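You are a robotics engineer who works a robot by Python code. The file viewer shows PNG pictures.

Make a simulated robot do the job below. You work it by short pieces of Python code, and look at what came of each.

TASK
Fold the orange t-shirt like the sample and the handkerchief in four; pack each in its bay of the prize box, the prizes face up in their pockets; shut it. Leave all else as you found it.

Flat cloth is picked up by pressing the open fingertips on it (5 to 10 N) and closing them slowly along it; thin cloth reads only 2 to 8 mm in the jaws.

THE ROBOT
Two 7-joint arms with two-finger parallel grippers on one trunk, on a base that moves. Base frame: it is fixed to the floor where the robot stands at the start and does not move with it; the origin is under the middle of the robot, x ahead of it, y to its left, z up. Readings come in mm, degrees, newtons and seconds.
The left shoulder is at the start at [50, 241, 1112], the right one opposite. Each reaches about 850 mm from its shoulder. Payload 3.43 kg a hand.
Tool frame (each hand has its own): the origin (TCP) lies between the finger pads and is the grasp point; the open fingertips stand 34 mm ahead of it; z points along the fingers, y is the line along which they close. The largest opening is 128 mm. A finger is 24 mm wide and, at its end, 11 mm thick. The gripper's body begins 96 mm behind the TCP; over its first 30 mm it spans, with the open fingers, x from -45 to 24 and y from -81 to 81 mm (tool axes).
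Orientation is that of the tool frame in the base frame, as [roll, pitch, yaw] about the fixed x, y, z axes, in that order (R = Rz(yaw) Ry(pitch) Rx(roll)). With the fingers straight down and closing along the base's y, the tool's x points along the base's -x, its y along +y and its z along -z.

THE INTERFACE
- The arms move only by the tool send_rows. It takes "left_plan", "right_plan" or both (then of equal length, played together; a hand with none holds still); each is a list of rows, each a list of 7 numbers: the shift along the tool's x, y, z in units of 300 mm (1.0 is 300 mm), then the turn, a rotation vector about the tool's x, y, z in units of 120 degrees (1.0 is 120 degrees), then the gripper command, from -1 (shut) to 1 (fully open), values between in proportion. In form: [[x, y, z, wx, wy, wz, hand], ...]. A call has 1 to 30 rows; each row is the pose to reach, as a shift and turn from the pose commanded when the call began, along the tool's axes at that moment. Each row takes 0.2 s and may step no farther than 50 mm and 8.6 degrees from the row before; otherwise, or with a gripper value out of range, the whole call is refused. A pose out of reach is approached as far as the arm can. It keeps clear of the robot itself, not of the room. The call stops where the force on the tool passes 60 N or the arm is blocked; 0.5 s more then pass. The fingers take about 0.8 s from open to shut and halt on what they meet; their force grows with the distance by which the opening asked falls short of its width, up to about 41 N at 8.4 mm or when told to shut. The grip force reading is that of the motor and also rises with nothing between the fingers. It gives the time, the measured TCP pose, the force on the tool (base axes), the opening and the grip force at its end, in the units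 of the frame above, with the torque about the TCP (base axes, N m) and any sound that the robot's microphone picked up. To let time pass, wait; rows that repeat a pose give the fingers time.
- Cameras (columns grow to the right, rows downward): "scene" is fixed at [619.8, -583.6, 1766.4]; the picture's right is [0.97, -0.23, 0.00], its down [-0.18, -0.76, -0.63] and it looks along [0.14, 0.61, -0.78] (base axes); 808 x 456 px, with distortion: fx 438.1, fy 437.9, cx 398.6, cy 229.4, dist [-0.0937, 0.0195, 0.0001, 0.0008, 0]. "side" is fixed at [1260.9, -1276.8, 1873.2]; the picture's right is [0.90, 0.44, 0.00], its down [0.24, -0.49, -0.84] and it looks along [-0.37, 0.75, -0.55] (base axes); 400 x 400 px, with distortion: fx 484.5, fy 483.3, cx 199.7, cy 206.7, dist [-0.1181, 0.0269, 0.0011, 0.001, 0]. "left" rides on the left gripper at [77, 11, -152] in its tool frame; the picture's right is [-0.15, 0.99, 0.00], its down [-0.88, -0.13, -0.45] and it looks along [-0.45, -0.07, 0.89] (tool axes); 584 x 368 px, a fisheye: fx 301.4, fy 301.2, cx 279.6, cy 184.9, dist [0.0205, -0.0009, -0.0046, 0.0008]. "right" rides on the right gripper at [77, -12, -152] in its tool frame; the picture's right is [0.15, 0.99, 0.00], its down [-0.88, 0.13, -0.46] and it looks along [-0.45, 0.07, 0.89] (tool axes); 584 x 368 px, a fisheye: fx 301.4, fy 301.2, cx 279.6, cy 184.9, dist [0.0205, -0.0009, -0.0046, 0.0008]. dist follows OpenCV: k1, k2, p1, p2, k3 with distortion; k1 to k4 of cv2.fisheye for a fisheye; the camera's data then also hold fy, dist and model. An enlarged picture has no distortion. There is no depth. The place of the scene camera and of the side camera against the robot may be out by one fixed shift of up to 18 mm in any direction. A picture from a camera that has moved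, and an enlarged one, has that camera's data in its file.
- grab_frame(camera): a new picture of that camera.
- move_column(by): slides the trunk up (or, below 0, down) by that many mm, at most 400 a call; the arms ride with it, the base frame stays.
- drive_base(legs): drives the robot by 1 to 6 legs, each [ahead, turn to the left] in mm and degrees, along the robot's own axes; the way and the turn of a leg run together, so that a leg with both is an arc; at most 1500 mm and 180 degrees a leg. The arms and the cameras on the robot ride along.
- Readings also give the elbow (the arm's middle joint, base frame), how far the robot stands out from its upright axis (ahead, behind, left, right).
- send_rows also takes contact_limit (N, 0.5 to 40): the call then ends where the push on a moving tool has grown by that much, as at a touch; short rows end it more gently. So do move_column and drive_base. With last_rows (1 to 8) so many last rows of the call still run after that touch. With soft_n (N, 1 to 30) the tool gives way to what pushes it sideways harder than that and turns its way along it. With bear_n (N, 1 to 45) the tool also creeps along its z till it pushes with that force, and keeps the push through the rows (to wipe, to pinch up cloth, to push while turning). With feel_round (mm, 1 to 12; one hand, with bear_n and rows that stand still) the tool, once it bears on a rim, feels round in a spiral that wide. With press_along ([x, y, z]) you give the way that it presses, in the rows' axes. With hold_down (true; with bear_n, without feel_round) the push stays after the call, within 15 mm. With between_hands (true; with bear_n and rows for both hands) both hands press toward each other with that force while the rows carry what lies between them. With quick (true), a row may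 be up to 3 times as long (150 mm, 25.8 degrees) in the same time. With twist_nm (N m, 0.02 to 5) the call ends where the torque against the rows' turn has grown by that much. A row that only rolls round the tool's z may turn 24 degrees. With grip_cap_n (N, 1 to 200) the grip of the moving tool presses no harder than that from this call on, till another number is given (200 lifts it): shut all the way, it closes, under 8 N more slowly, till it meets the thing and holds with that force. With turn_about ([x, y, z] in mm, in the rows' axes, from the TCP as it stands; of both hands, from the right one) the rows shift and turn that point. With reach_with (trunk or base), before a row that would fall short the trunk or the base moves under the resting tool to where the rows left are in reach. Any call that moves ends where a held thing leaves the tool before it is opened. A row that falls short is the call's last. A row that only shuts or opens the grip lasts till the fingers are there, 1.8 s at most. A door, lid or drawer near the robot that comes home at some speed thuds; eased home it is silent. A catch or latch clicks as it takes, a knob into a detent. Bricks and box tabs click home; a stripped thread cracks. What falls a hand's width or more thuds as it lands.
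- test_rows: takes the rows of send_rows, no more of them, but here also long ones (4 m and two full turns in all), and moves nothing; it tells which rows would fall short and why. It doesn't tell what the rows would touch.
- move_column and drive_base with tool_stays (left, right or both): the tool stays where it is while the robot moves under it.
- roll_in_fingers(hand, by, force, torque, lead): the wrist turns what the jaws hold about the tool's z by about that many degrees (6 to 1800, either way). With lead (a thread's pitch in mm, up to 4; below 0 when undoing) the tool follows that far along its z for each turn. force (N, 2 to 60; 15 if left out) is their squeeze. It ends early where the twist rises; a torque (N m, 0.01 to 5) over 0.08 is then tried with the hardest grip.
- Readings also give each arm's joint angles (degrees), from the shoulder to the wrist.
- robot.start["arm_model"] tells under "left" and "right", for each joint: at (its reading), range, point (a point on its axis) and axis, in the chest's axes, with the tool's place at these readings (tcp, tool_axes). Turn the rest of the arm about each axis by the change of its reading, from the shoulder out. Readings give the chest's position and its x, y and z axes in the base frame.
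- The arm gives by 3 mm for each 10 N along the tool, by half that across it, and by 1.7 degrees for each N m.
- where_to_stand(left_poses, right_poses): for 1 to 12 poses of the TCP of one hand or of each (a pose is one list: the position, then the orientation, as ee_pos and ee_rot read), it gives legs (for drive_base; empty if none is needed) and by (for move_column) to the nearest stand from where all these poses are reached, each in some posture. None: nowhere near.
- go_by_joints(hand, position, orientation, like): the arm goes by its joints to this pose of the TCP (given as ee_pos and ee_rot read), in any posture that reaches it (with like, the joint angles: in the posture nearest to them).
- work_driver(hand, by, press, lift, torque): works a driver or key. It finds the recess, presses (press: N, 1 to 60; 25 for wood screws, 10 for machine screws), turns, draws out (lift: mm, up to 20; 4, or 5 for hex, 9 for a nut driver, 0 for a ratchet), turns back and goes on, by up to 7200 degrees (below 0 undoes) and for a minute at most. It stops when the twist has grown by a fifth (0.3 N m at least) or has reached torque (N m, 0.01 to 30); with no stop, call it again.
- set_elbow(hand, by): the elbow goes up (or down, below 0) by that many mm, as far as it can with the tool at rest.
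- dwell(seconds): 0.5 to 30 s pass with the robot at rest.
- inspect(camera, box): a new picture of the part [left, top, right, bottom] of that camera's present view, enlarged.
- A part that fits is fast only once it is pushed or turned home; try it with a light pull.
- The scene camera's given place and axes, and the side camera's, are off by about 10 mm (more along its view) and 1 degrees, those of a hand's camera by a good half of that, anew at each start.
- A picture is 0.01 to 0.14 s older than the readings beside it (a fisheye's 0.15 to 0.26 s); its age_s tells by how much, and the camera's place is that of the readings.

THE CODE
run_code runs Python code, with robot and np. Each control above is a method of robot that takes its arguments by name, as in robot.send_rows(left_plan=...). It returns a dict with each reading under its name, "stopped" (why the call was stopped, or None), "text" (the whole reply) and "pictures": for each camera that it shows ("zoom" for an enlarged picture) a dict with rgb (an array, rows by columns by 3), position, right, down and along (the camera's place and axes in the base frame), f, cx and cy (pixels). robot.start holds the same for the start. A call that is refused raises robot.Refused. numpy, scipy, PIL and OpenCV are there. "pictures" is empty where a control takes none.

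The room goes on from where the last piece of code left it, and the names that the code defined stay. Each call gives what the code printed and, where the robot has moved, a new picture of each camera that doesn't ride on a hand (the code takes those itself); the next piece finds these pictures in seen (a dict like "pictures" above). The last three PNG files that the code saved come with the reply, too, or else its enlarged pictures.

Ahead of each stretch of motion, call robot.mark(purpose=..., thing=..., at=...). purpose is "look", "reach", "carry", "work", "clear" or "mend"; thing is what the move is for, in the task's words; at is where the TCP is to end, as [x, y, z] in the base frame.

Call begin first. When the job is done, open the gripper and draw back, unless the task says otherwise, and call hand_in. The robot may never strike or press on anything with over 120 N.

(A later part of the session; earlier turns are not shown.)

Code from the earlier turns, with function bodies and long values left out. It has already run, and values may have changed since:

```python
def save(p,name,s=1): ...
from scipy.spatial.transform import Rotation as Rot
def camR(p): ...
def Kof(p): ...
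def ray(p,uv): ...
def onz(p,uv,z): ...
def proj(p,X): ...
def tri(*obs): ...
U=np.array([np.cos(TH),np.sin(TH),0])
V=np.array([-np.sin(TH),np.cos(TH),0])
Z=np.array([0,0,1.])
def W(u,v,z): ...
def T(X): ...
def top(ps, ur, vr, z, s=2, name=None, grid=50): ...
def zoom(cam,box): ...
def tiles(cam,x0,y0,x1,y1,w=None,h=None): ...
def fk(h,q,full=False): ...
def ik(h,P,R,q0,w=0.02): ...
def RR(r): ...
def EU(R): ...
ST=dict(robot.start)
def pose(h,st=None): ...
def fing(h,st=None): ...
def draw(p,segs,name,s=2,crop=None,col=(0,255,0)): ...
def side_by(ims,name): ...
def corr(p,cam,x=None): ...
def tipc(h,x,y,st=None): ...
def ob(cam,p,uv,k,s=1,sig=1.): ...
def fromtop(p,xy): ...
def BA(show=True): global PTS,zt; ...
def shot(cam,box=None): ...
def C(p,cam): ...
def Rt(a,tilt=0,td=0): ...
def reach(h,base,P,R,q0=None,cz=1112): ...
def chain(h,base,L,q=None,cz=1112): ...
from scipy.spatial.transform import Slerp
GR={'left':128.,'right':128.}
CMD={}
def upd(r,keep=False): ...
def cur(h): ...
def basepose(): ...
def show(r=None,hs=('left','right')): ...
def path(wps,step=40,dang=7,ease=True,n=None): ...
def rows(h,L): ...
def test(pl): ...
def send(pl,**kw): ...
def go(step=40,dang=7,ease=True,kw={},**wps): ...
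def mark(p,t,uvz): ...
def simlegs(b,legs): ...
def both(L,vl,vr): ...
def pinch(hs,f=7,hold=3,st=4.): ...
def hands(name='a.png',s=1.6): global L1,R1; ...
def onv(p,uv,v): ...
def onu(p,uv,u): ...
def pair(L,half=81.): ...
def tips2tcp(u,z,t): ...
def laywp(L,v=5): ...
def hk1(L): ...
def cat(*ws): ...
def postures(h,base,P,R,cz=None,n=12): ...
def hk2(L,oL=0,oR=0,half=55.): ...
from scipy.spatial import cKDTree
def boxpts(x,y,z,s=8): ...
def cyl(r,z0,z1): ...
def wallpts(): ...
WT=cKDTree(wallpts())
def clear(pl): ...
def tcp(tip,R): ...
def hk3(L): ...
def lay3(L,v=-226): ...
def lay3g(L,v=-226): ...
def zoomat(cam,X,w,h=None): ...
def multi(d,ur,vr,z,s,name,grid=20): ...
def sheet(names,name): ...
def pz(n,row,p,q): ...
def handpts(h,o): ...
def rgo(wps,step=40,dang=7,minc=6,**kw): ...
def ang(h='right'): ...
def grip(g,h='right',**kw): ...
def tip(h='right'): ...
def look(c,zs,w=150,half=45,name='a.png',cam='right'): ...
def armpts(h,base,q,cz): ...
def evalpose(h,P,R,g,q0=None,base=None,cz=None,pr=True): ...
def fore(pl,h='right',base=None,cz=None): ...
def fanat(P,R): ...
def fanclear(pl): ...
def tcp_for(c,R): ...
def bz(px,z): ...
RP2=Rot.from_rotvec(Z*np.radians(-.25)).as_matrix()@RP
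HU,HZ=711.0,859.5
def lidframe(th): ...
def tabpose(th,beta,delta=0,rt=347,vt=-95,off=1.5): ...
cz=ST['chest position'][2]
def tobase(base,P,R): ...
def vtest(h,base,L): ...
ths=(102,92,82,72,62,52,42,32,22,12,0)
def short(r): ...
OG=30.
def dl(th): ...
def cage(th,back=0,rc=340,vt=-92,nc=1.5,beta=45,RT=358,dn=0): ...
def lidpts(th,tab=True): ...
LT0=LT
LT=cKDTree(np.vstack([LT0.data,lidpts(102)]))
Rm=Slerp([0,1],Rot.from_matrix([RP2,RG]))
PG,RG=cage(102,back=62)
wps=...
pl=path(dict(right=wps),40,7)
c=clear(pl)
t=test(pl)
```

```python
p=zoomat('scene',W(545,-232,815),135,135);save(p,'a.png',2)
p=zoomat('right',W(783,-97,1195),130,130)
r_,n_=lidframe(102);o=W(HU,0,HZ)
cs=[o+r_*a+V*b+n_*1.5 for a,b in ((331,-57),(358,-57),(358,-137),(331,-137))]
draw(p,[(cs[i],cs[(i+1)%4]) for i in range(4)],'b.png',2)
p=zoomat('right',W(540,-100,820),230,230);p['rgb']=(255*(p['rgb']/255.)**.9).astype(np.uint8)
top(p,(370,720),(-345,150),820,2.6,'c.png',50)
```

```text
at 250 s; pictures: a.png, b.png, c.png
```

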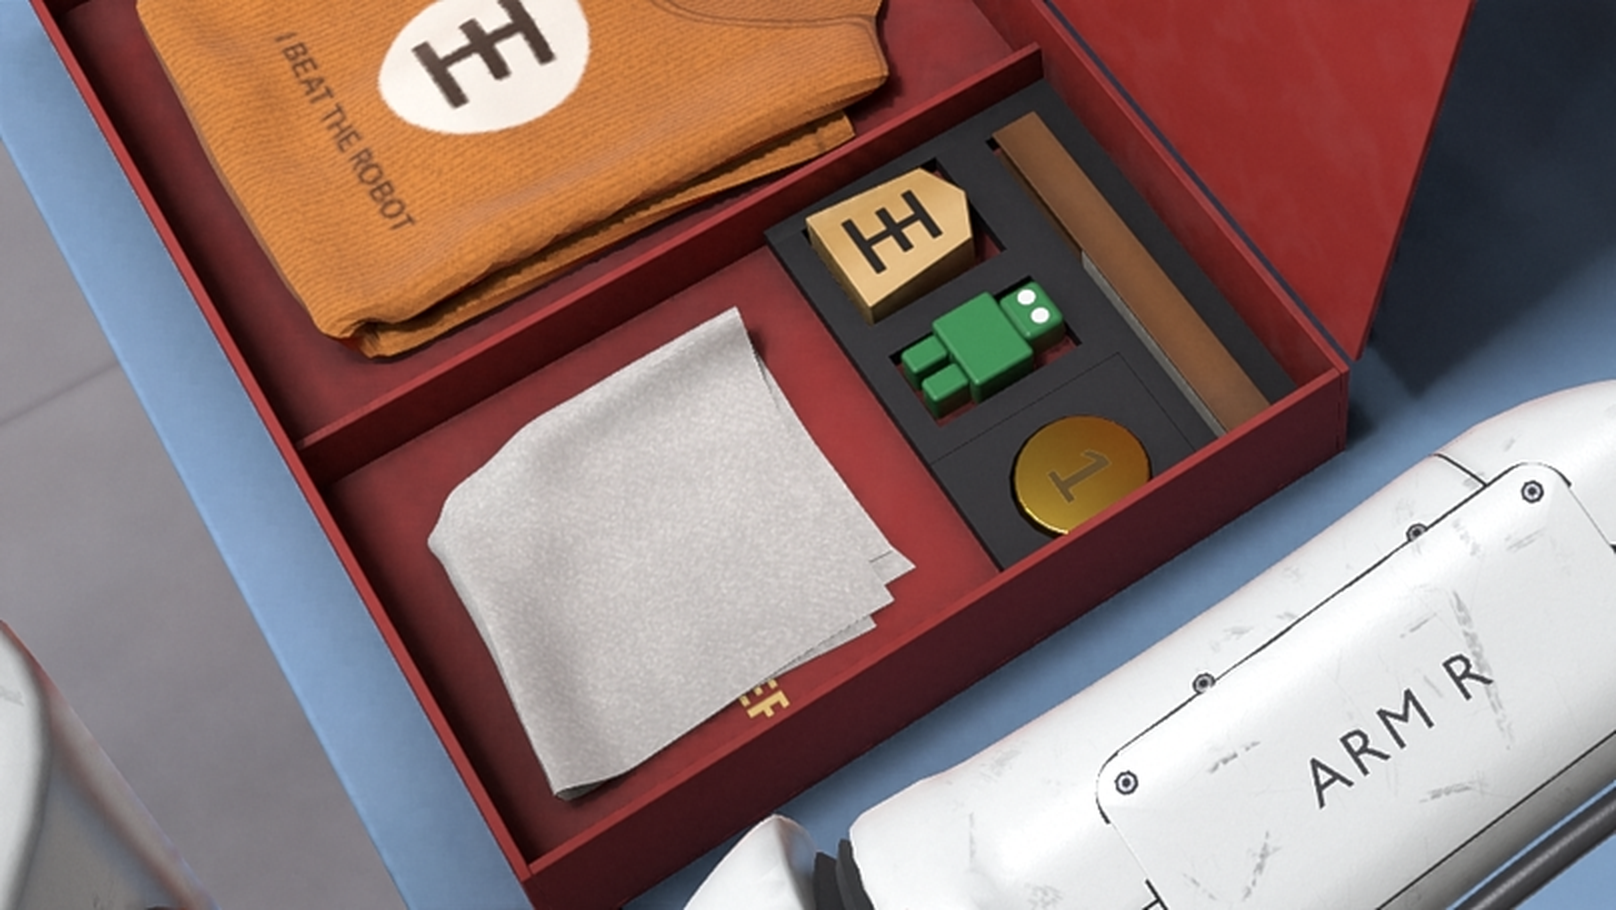

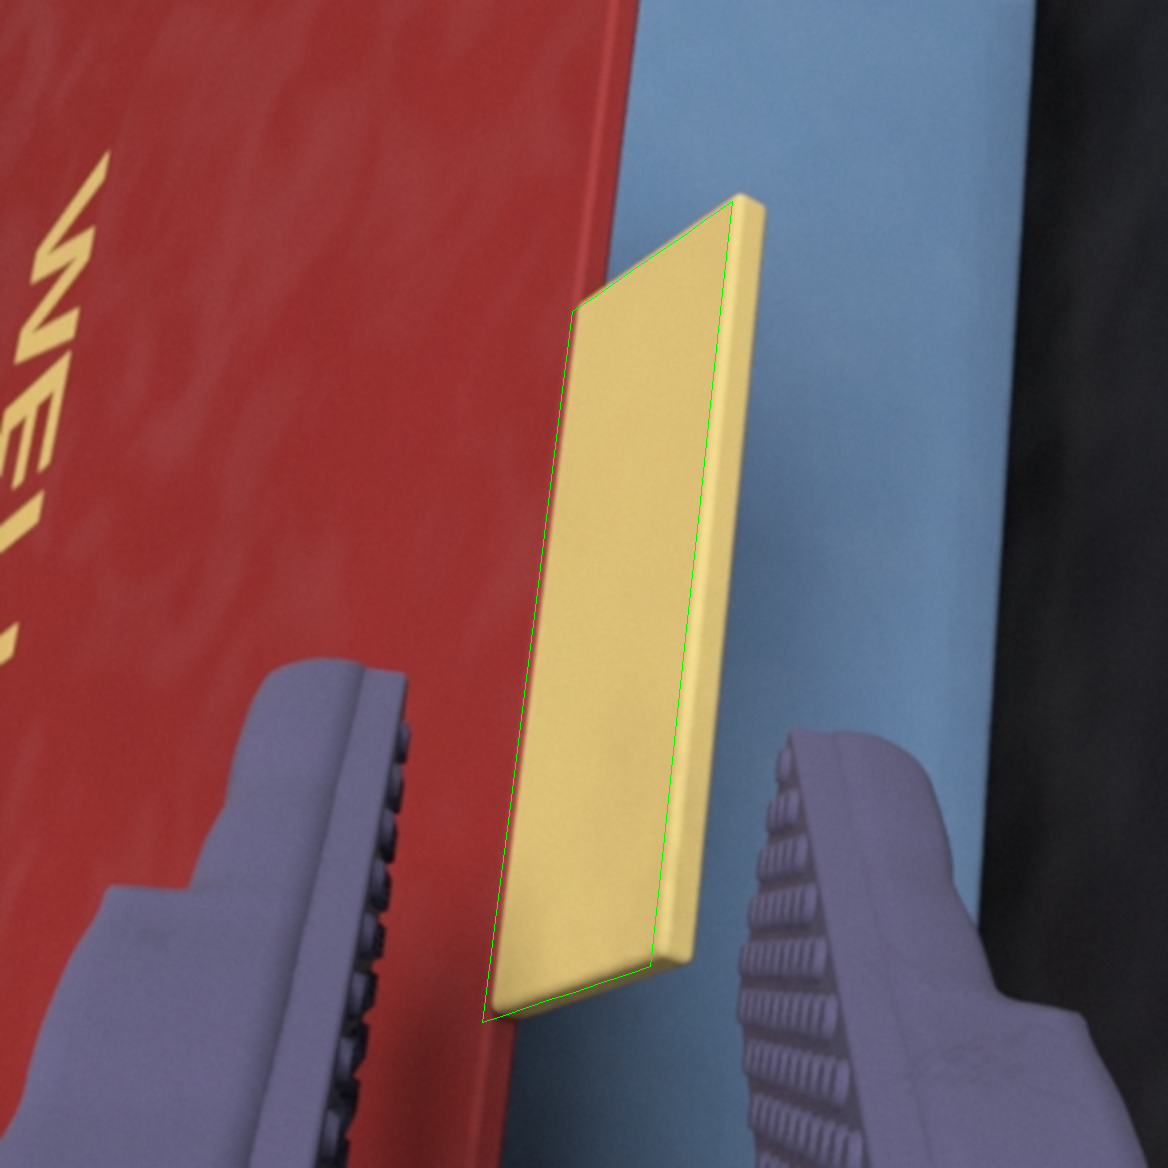

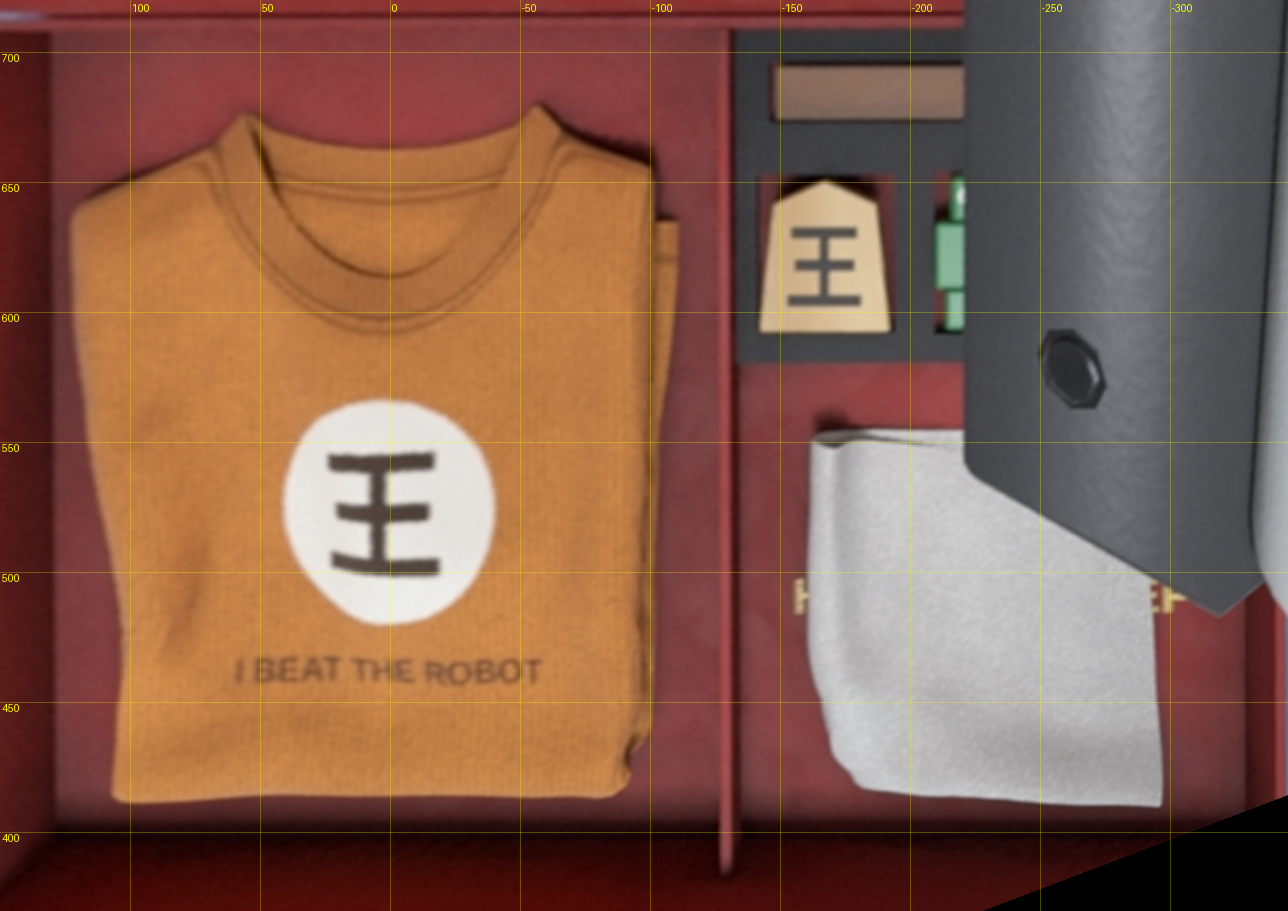

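```python
b=simlegs(basepose(),[(-85,0)]);print(b)
L=[(PG,RG)]+[cage(th,nc=3) for th in ths];P,R=L[-1];L+=[(P-10*Z,R),(P-5*Z-50*R[:,2],R),(P-70*R[:,2]+60*Z-40*V,R)]
r=vtest('right',b,L);print(short(r))
if short(r)=='OK':
    mark('reach','lid of the prize box',T(PG))
    r=robot.drive_base(legs=[[-85,0]],tool_stays='right');upd(r,True);CMD.pop('left',None);CMD.pop('right',None);show(r)
    p=zoomat('right',W(783,-97,1195),130,130)
    draw(p,[(cs[i],cs[(i+1)%4]) for i in range(4)],'b.png',1.5)
```

```text
[  72.9 -514.6   49.8]
OK
left uvz [113.1 -46.1 941.6] F [ 0.9  0.3 -0.3] open 29.0 gf 0.1 q [ 81.  68. -88. 117. -89.  82. 110.]
right uvz [ 763.3 -159.4 1255.2] F [ 0.7  2.7 -1.6] open 28.3 gf 0.0 q [106.  40. -80.  55. -86.  67. -32.]
t 252.5 base [  72.5 -516.4   50.2] chest z 1215.7
at 252 s; pictures: scene, side, b.png
```

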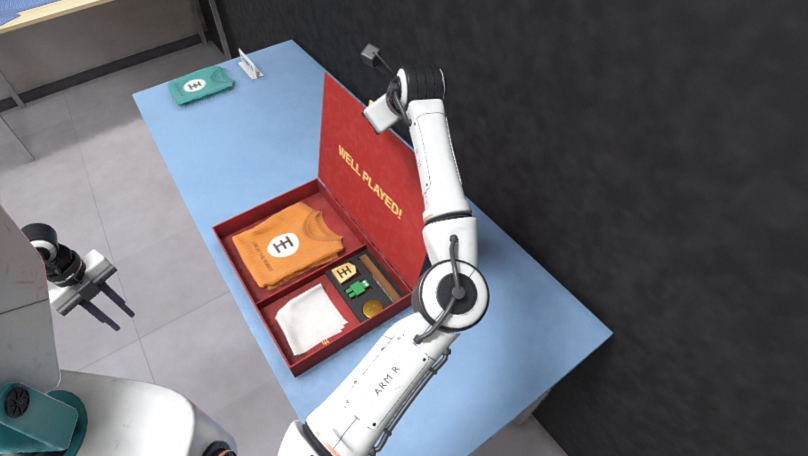

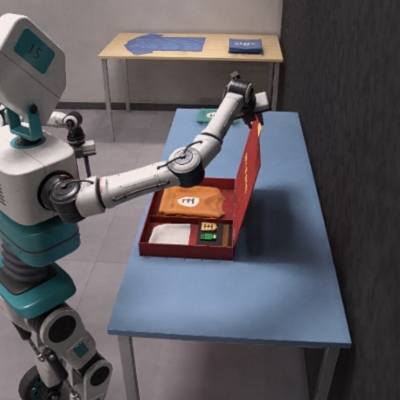

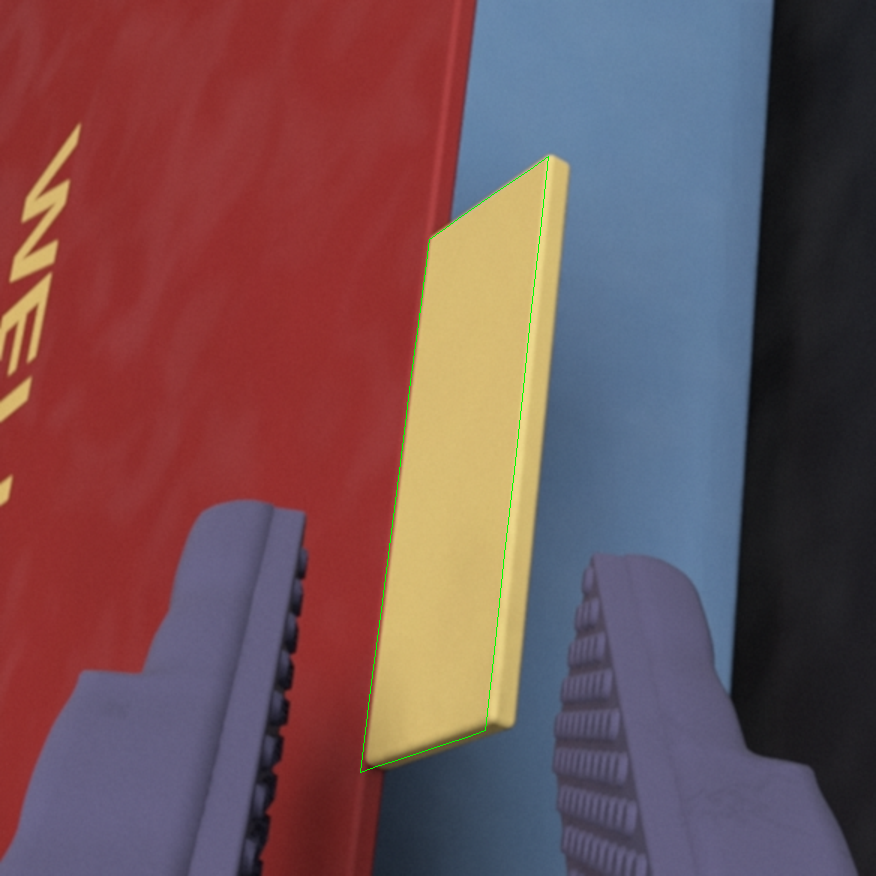

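```python
OG=28.3;GR['right']=30.
def ncf(th): return 2.0+1.0*th/102
def cg(th,**k): return cage(th,nc=ncf(th),**k)
def overlay(th,name='a.png'):
    r_,n_=lidframe(th);o=W(HU,0,HZ)
    cs=[o+r_*a+V*b+n_*(ncf(th)-1.5) for a,b in ((331,-57),(358,-57),(358,-137),(331,-137))]
    p=zoomat('right',np.mean(cs,0),170,170);A=draw(p,[(cs[i],cs[(i+1)%4]) for i in range(4)],None,1.37)
    p=zoomat('side',np.mean(cs,0),60,60);B=draw(p,[(cs[i],cs[(i+1)%4]) for i in range(4)],None,2)
    side_by([A,B],name)
P,R=cg(102);P1,_=cg(102,back=35)
pl=path(dict(right=[(tuple(T(P1)),R,30),(tuple(T(P)),R,30)]),16,7);t=test(pl)
print([round(LT.query(handpts('right',OG)@R.T+P)[0].min(),1) for P,R,g in pl['right']])
if 'every row' in t['text']:
    mark('reach','lid of the prize box',T(P))
    r=send(pl);show(r,['right'])
    if np.linalg.norm(ST['right_contact_force'])<6:
        mark('work','lid of the prize box',T(cg(92)[0]))
        pl=dict(right=[(*cg(th),30) for th in np.linspace(102,92,11)[1:]])
        r=send(pl,contact_limit=10);show(r,['right'])
        overlay(92)
```

```text
6 rows: every row is in reach
[np.float64(16.3), np.float64(10.2), np.float64(7.6), np.float64(7.8), np.float64(6.9), np.float64(5.4)]
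right uvz [ 778.1 -116.5 1214.3] F [ 0.1  1.4 -2.6] open 28.3 gf 0.1 q [102.  31. -79.  42. -86.  62. -38.]
t 254.2 base [  72.4 -516.5   50.2] chest z 1215.7
right joints allow a turn about the tool's z of: [210.0, -130.0]
right uvz [ 717.2 -116.7 1224.1] F [ 0.5  2.5 -1.4] open 28.3 gf 0.0 q [104.  38. -83.  66. -94.  60. -19.]
t 257.2 base [  72.3 -516.5   50.2] chest z 1215.7
right joints allow a turn about the tool's z of: [190.0, -150.0]
at 257 s; pictures: scene, side, a.png
```

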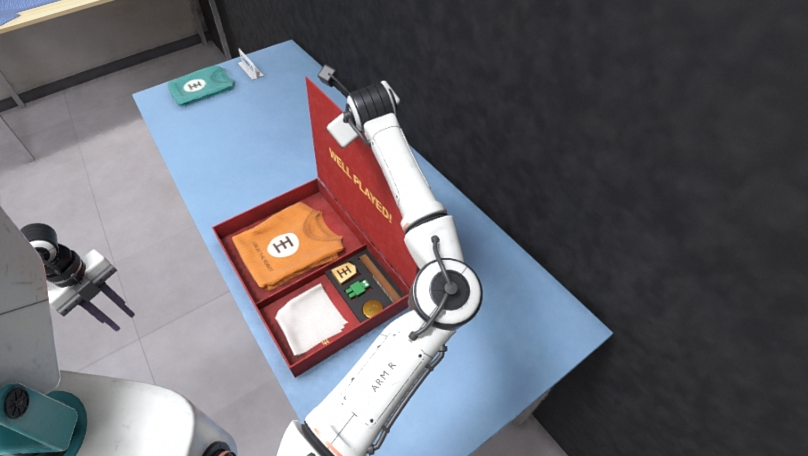

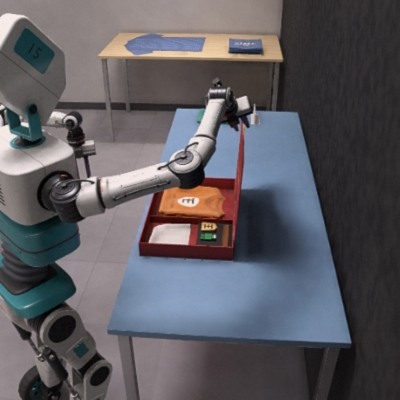

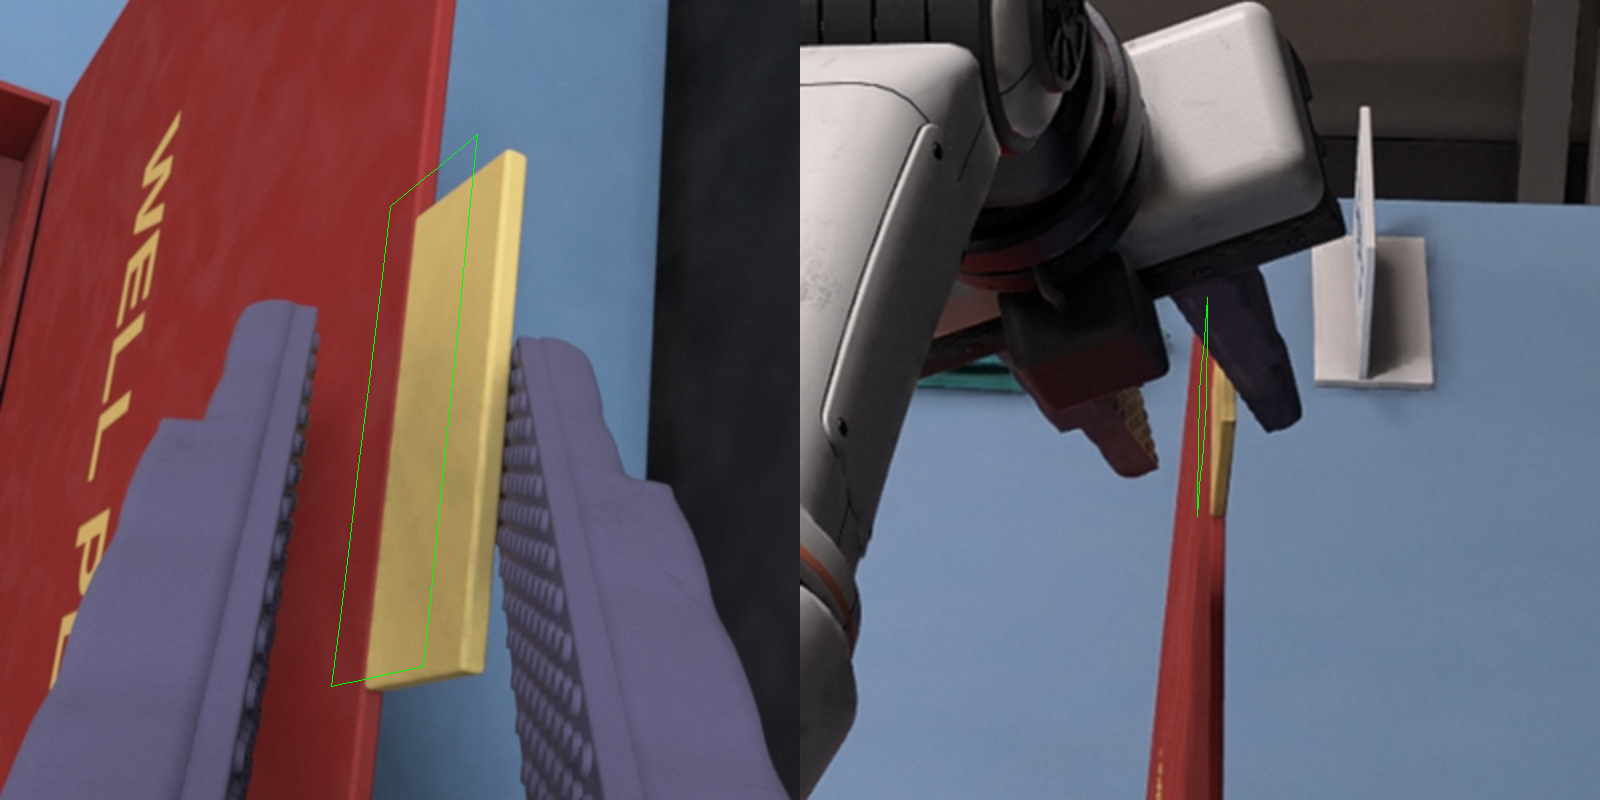

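```python
N=28;vv=np.minimum(1,np.minimum(np.arange(1,N+1),np.arange(N,0,-1))/4.);tt=92-(92-15)*np.cumsum(vv)/vv.sum()
pl=dict(right=[(*cg(th),30) for th in tt])
q=np.array(ST['right_joint angles'],float)
for th in list(tt[3::5])+[15,8,0]:
    P,R=cg(th);q,e,d,el=reach('right',basepose(),P,R,q,cz);A=armpts('right',basepose(),q,cz)
    seg=np.vstack([np.linspace(A[1],A[3],20),np.linspace(A[3],A[5],20)])
    print(round(th),'err %.0f'%e,np.round(q),np.round(el),'arm-lid %.0f'%(cKDTree(lidpts(th)).query(seg)[0].min()-60))
full=dict(right=pl['right'][::2]+[(*cg(th),30) for th in (12,9,6,3,0)]+[(*cg(0,dn=-8),30),(*cg(0,back=50,dn=-3),30)])
clear(full);t=test(full)
if 'every row' in t['text']:
    mark('work','lid of the prize box',T(cg(15)[0]))
    r=send(pl);show(r,['right']);print(T(ST['right_elbow']))
    overlay(15)
```

```text
84 err 0 [ 106.   41.  -85.   79. -101.   61.   -7.] [ 586. -569. 1284.] arm-lid 123
69 err 0 [ 106.   39.  -87.   99. -115.   66.   14.] [ 584. -563. 1287.] arm-lid 119
54 err 0 [ 104.   32.  -90.  112. -129.   75.   31.] [ 573. -524. 1281.] arm-lid 116
38 err 0 [  98.   21.  -97.  118. -143.   85.   45.] [ 550. -467. 1255.] arm-lid 114
23 err 0 [  90.   10. -107.  115. -157.   93.   53.] [ 512. -416. 1208.] arm-lid 114
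15 err 0 [  86.    4. -114.  110. -161.   94.   58.] [ 490. -396. 1188.] arm-lid 118
8 err 0 [  86.   -3. -124.  105. -161.   93.   66.] [ 461. -375. 1184.] arm-lid 126
0 err 0 [  83.  -10. -133.   97. -161.   92.   72.] [ 429. -359. 1167.] arm-lid 130
clear hands 106 (row 14), lid 36 (row 0), walls 1 (row 19)
21 rows: every row is in reach
right uvz [ 363.  -116.   965.1] F [-2.7  1.4 -1.1] open 28.3 gf 0.9 q [  90.    2. -118.  110. -158.   92.   62.]
t 263.0 base [  72.4 -516.5   50.2] chest z 1217.0
right joints allow a turn about the tool's z of: [110.0, -90.0]
[ 481.3 -390.6 1210. ]
at 263 s; pictures: scene, side, a.png
```

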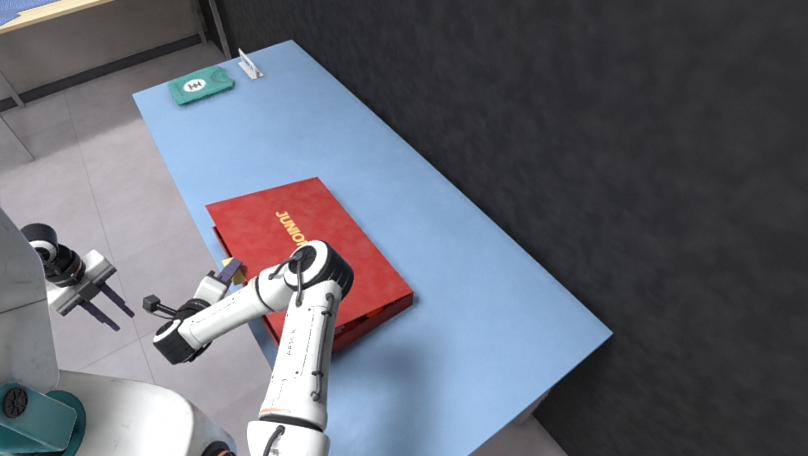

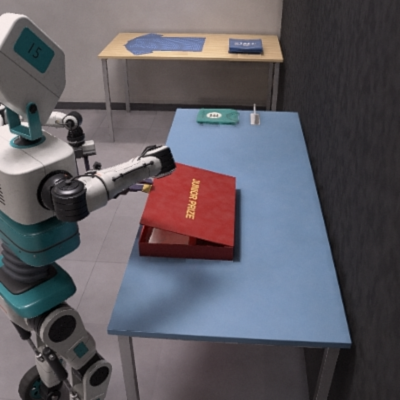

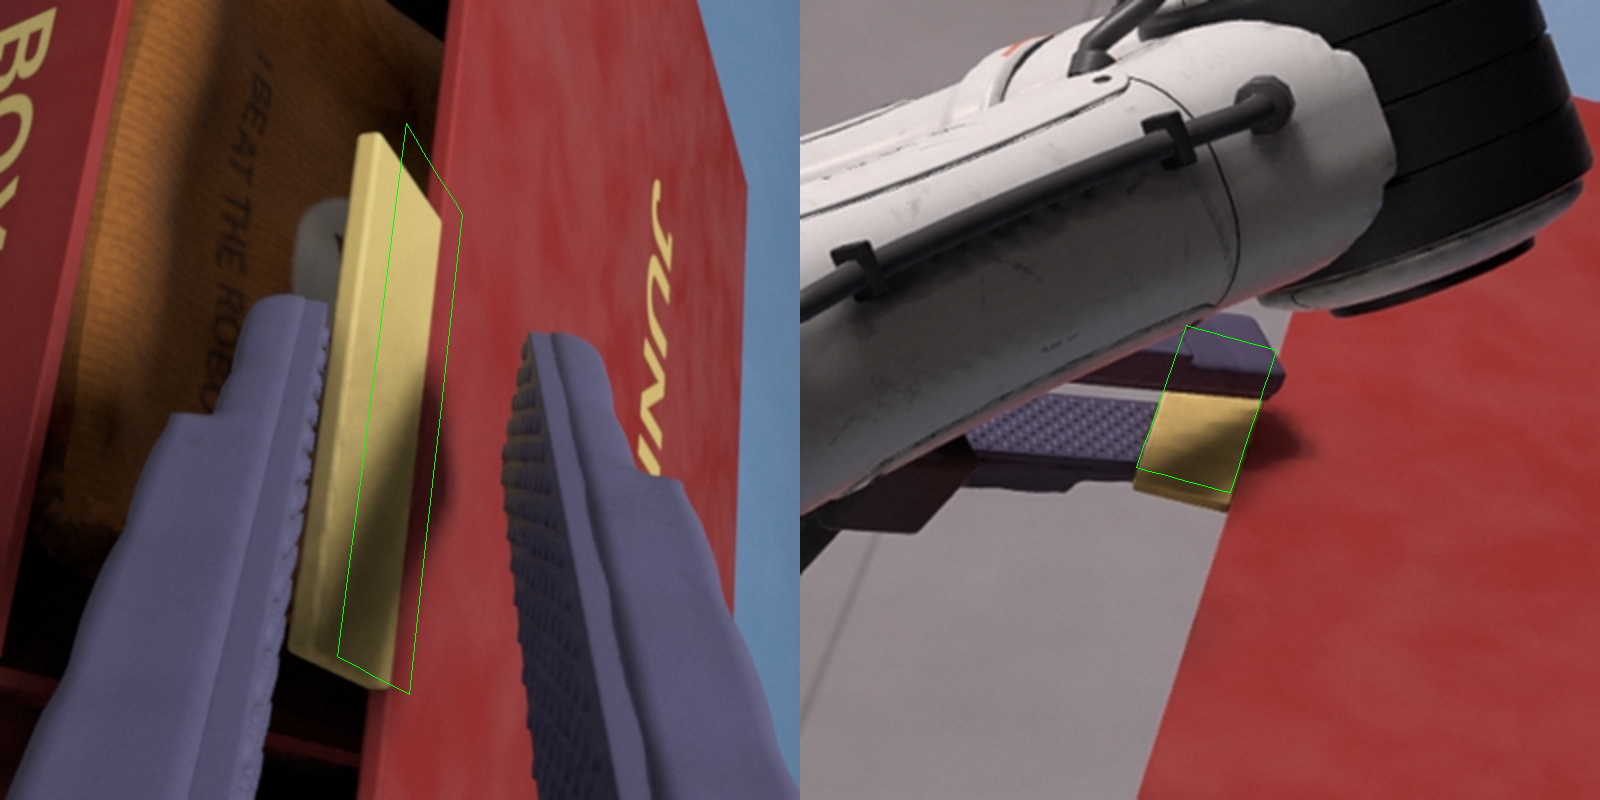

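```python
tt=15-np.cumsum([1.2,1.6,1.6,1.6,1.6,1.5,1.3,1.1,.9,.7,.55,.5,.45,.4])
pl=dict(right=[(*cg(max(th,0)),30) for th in tt]);print(tt[-1])
t=test(pl)
if 'every row' in t['text']:
    mark('work','lid of the prize box',T(cg(0)[0]))
    r=send(pl,contact_limit=10);show(r,['right'])
    overlay(0)
    p=zoomat('side',W(545,-336,850),130,130);p['rgb']=(255*(p['rgb']/255.)**.7).astype(np.uint8);save(p,'b.png',2)
    p=shot('left');save(p,'c.png',2)
```

```text
0.0
14 rows: every row is in reach
right uvz [ 352.4 -115.8  874.7] F [-1.1  2.8 -3.8] open 28.3 gf 0.1 q [  81.   -8. -131.   97. -164.   92.   69.]
t 267.4 base [  72.4 -516.5   50.2] chest z 1216.4
right joints allow a turn about the tool's z of: [100.0, -40.0]
at 267 s; pictures: scene, side, a.png, b.png, c.png
```

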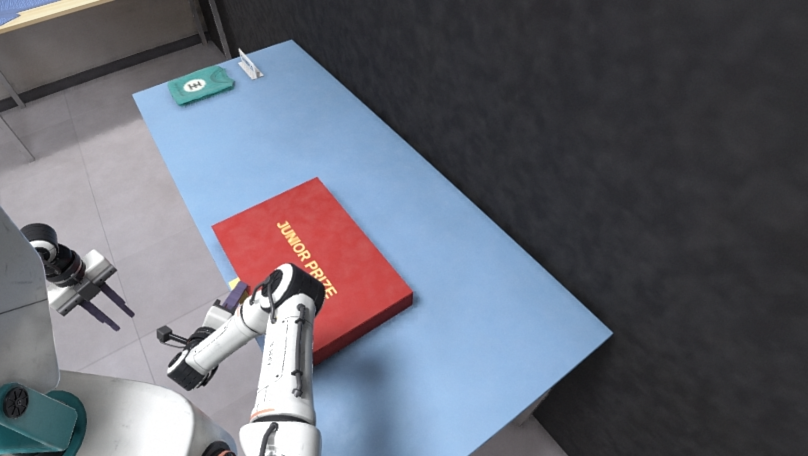

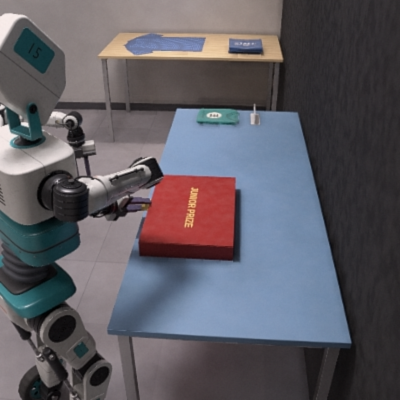

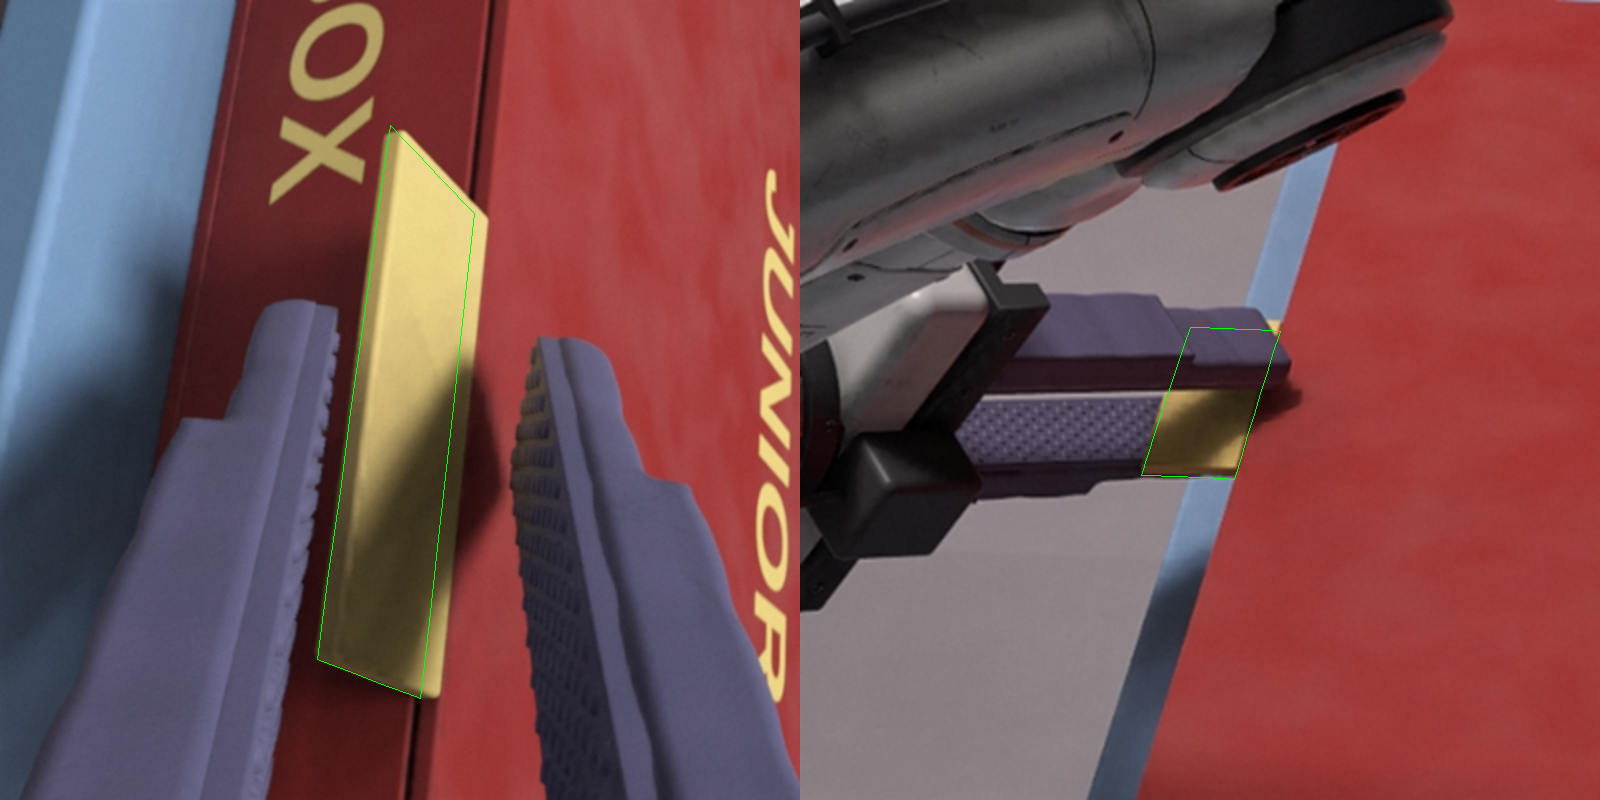

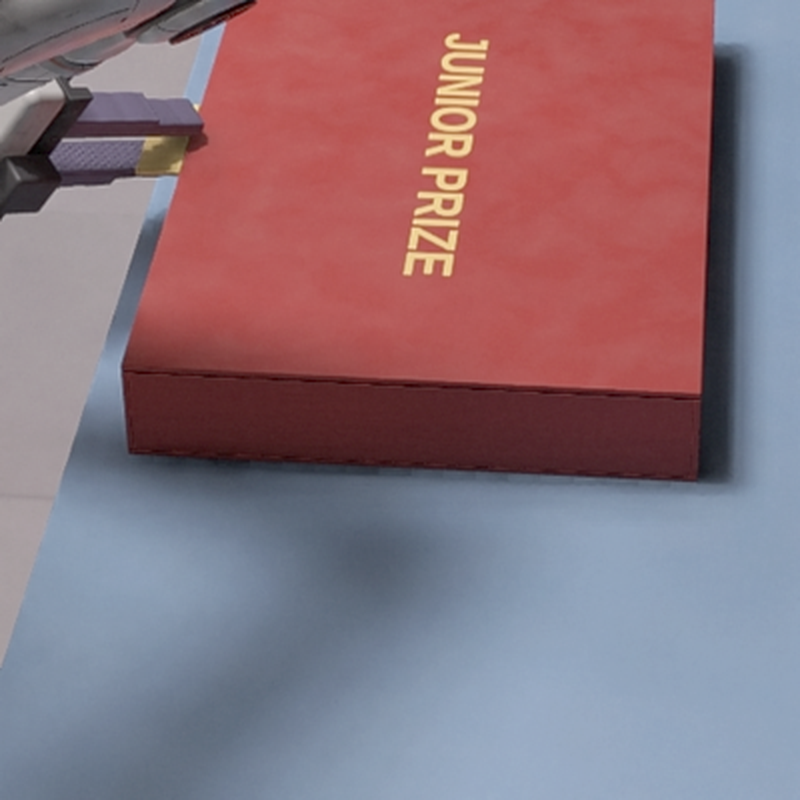

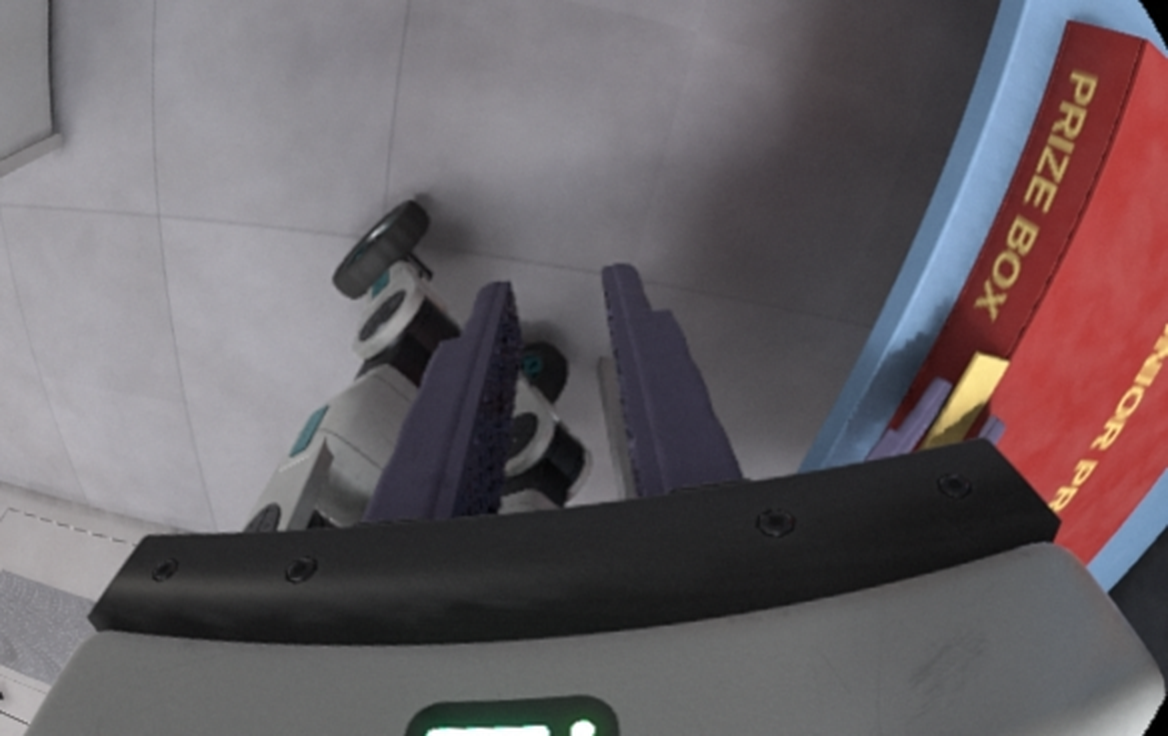

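```python
P,R=cur('right');P0_,R0_=cg(0);zt=R0_[:,2]
PL,RL=cur('left')
R3=tabpose(0,45,50)[1]
wr=[(tuple(T(P0_-25*zt+1*Z)),R0_,33),(tuple(T(P0_-58*zt+4*Z)),R0_,46),((312,-205,975),R3,80),((312,-250,1030),R3,100)]
wl=[(tuple(T(PL)),RL,g) for g in (30,45,80,100)]
pl=path(dict(right=wr,left=wl),30,7);t=test(pl)
K=cKDTree(lidpts(0));print([round(K.query(handpts('right',g)@R.T+P)[0].min(),1) for P,R,g in pl['right']]);c=clear(pl)
if 'every row' in t['text'] and c[0]>30:
    mark('clear','lid of the prize box',wr[-1][0])
    r=send(pl);show(r)
    p=zoomat('scene',W(545,-100,840),280,280);save(p,'a.png',2)
    p=zoomat('side',W(545,-336,850),110,110);p['rgb']=(255*(p['rgb']/255.)**.7).astype(np.uint8);save(p,'b.png',2)
    p=zoomat('right',W(381,-97,850),260,260);save(p,'c.png',1.5)
```

```text
10 rows: right hand would fall short: row 8, 9, 10 (row 8: the arm would meet the robot's body; short by 13.0 mm and 0.0 degrees; no clear posture reaches the last pose from here; it does with the base -100.0 mm ahead and 0.0 to the left; it does with the tool turned by [-10.0, 7.0, 8.0] degrees about the base axes; with reach_with the robot looks for a place from which the rows are in reach)
[np.float64(5.2), np.float64(6.0), np.float64(18.5), np.float64(37.5), np.float64(60.5), np.float64(86.0), np.float64(108.7), np.float64(124.1), np.float64(134.3), np.float64(139.4)]
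clear hands 119 (row 0), lid 324 (row 0), walls 12 (row 0)
at 267 s; pictures: scene, side
```

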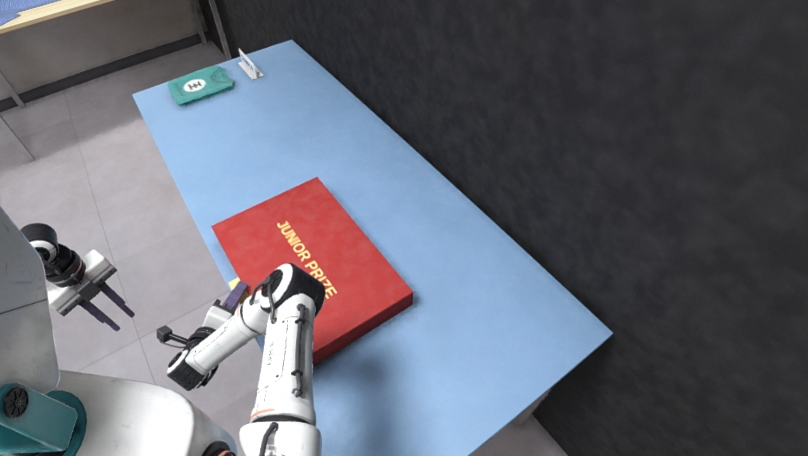

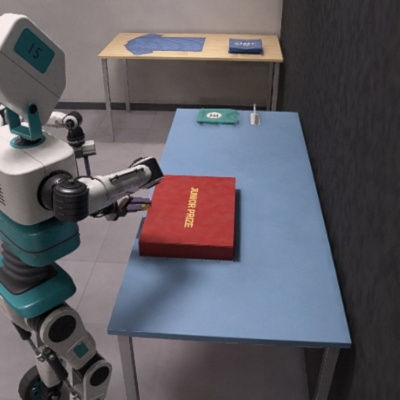

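```python
R3=tabpose(0,42,55)[1];R2=tabpose(0,44,44)[1]
wr=[(tuple(T(P0_-25*zt+1*Z)),R0_,33),(tuple(T(P0_-58*zt+4*Z)),R0_,46),((318,-172,970),R2,80),((335,-180,1045),R3,100)]
pl=path(dict(right=wr,left=wl),30,7);t=test(pl)
print([round(K.query(handpts('right',g)@R.T+P)[0].min(),1) for P,R,g in pl['right']]);c=clear(pl)
if 'every row' in t['text'] and c[0]>30:
    mark('clear','lid of the prize box',wr[-1][0])
    r=send(pl);show(r)
    p=zoomat('scene',W(545,100,840),420,420);save(p,'a.png',2)
    p=zoomat('side',W(545,-336,850),110,110);p['rgb']=(255*(p['rgb']/255.)**.7).astype(np.uint8);save(p,'b.png',2)
    p=shot('right');save(p,'c.png',2)
```

```text
9 rows: every row is in reach
[np.float64(5.2), np.float64(6.2), np.float64(21.2), np.float64(38.8), np.float64(62.3), np.float64(85.0), np.float64(109.0), np.float64(125.7), np.float64(134.4)]
clear hands 119 (row 0), lid 324 (row 0), walls 12 (row 0)
left uvz [112.6 -46.2 941.7] F [ 1.2 -0.3 -0.4] open 100.4 gf 0.0 q [ 81.  68. -88. 117. -89.  82. 110.]
right uvz [ 334.2 -180.2 1045.7] F [ 0.4  1.6 -1.9] open 100.4 gf 0.0 q [ 107.    8. -108.  128. -134.   90.   72.]
t 269.8 base [  72.4 -516.5   50.2] chest z 1215.9
left joints allow a turn about the tool's z of: [280.0, -60.0] | right joints allow a turn about the tool's z of: [130.0, -170.0]
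at 270 s; pictures: scene, side, a.png, b.png, c.png
```

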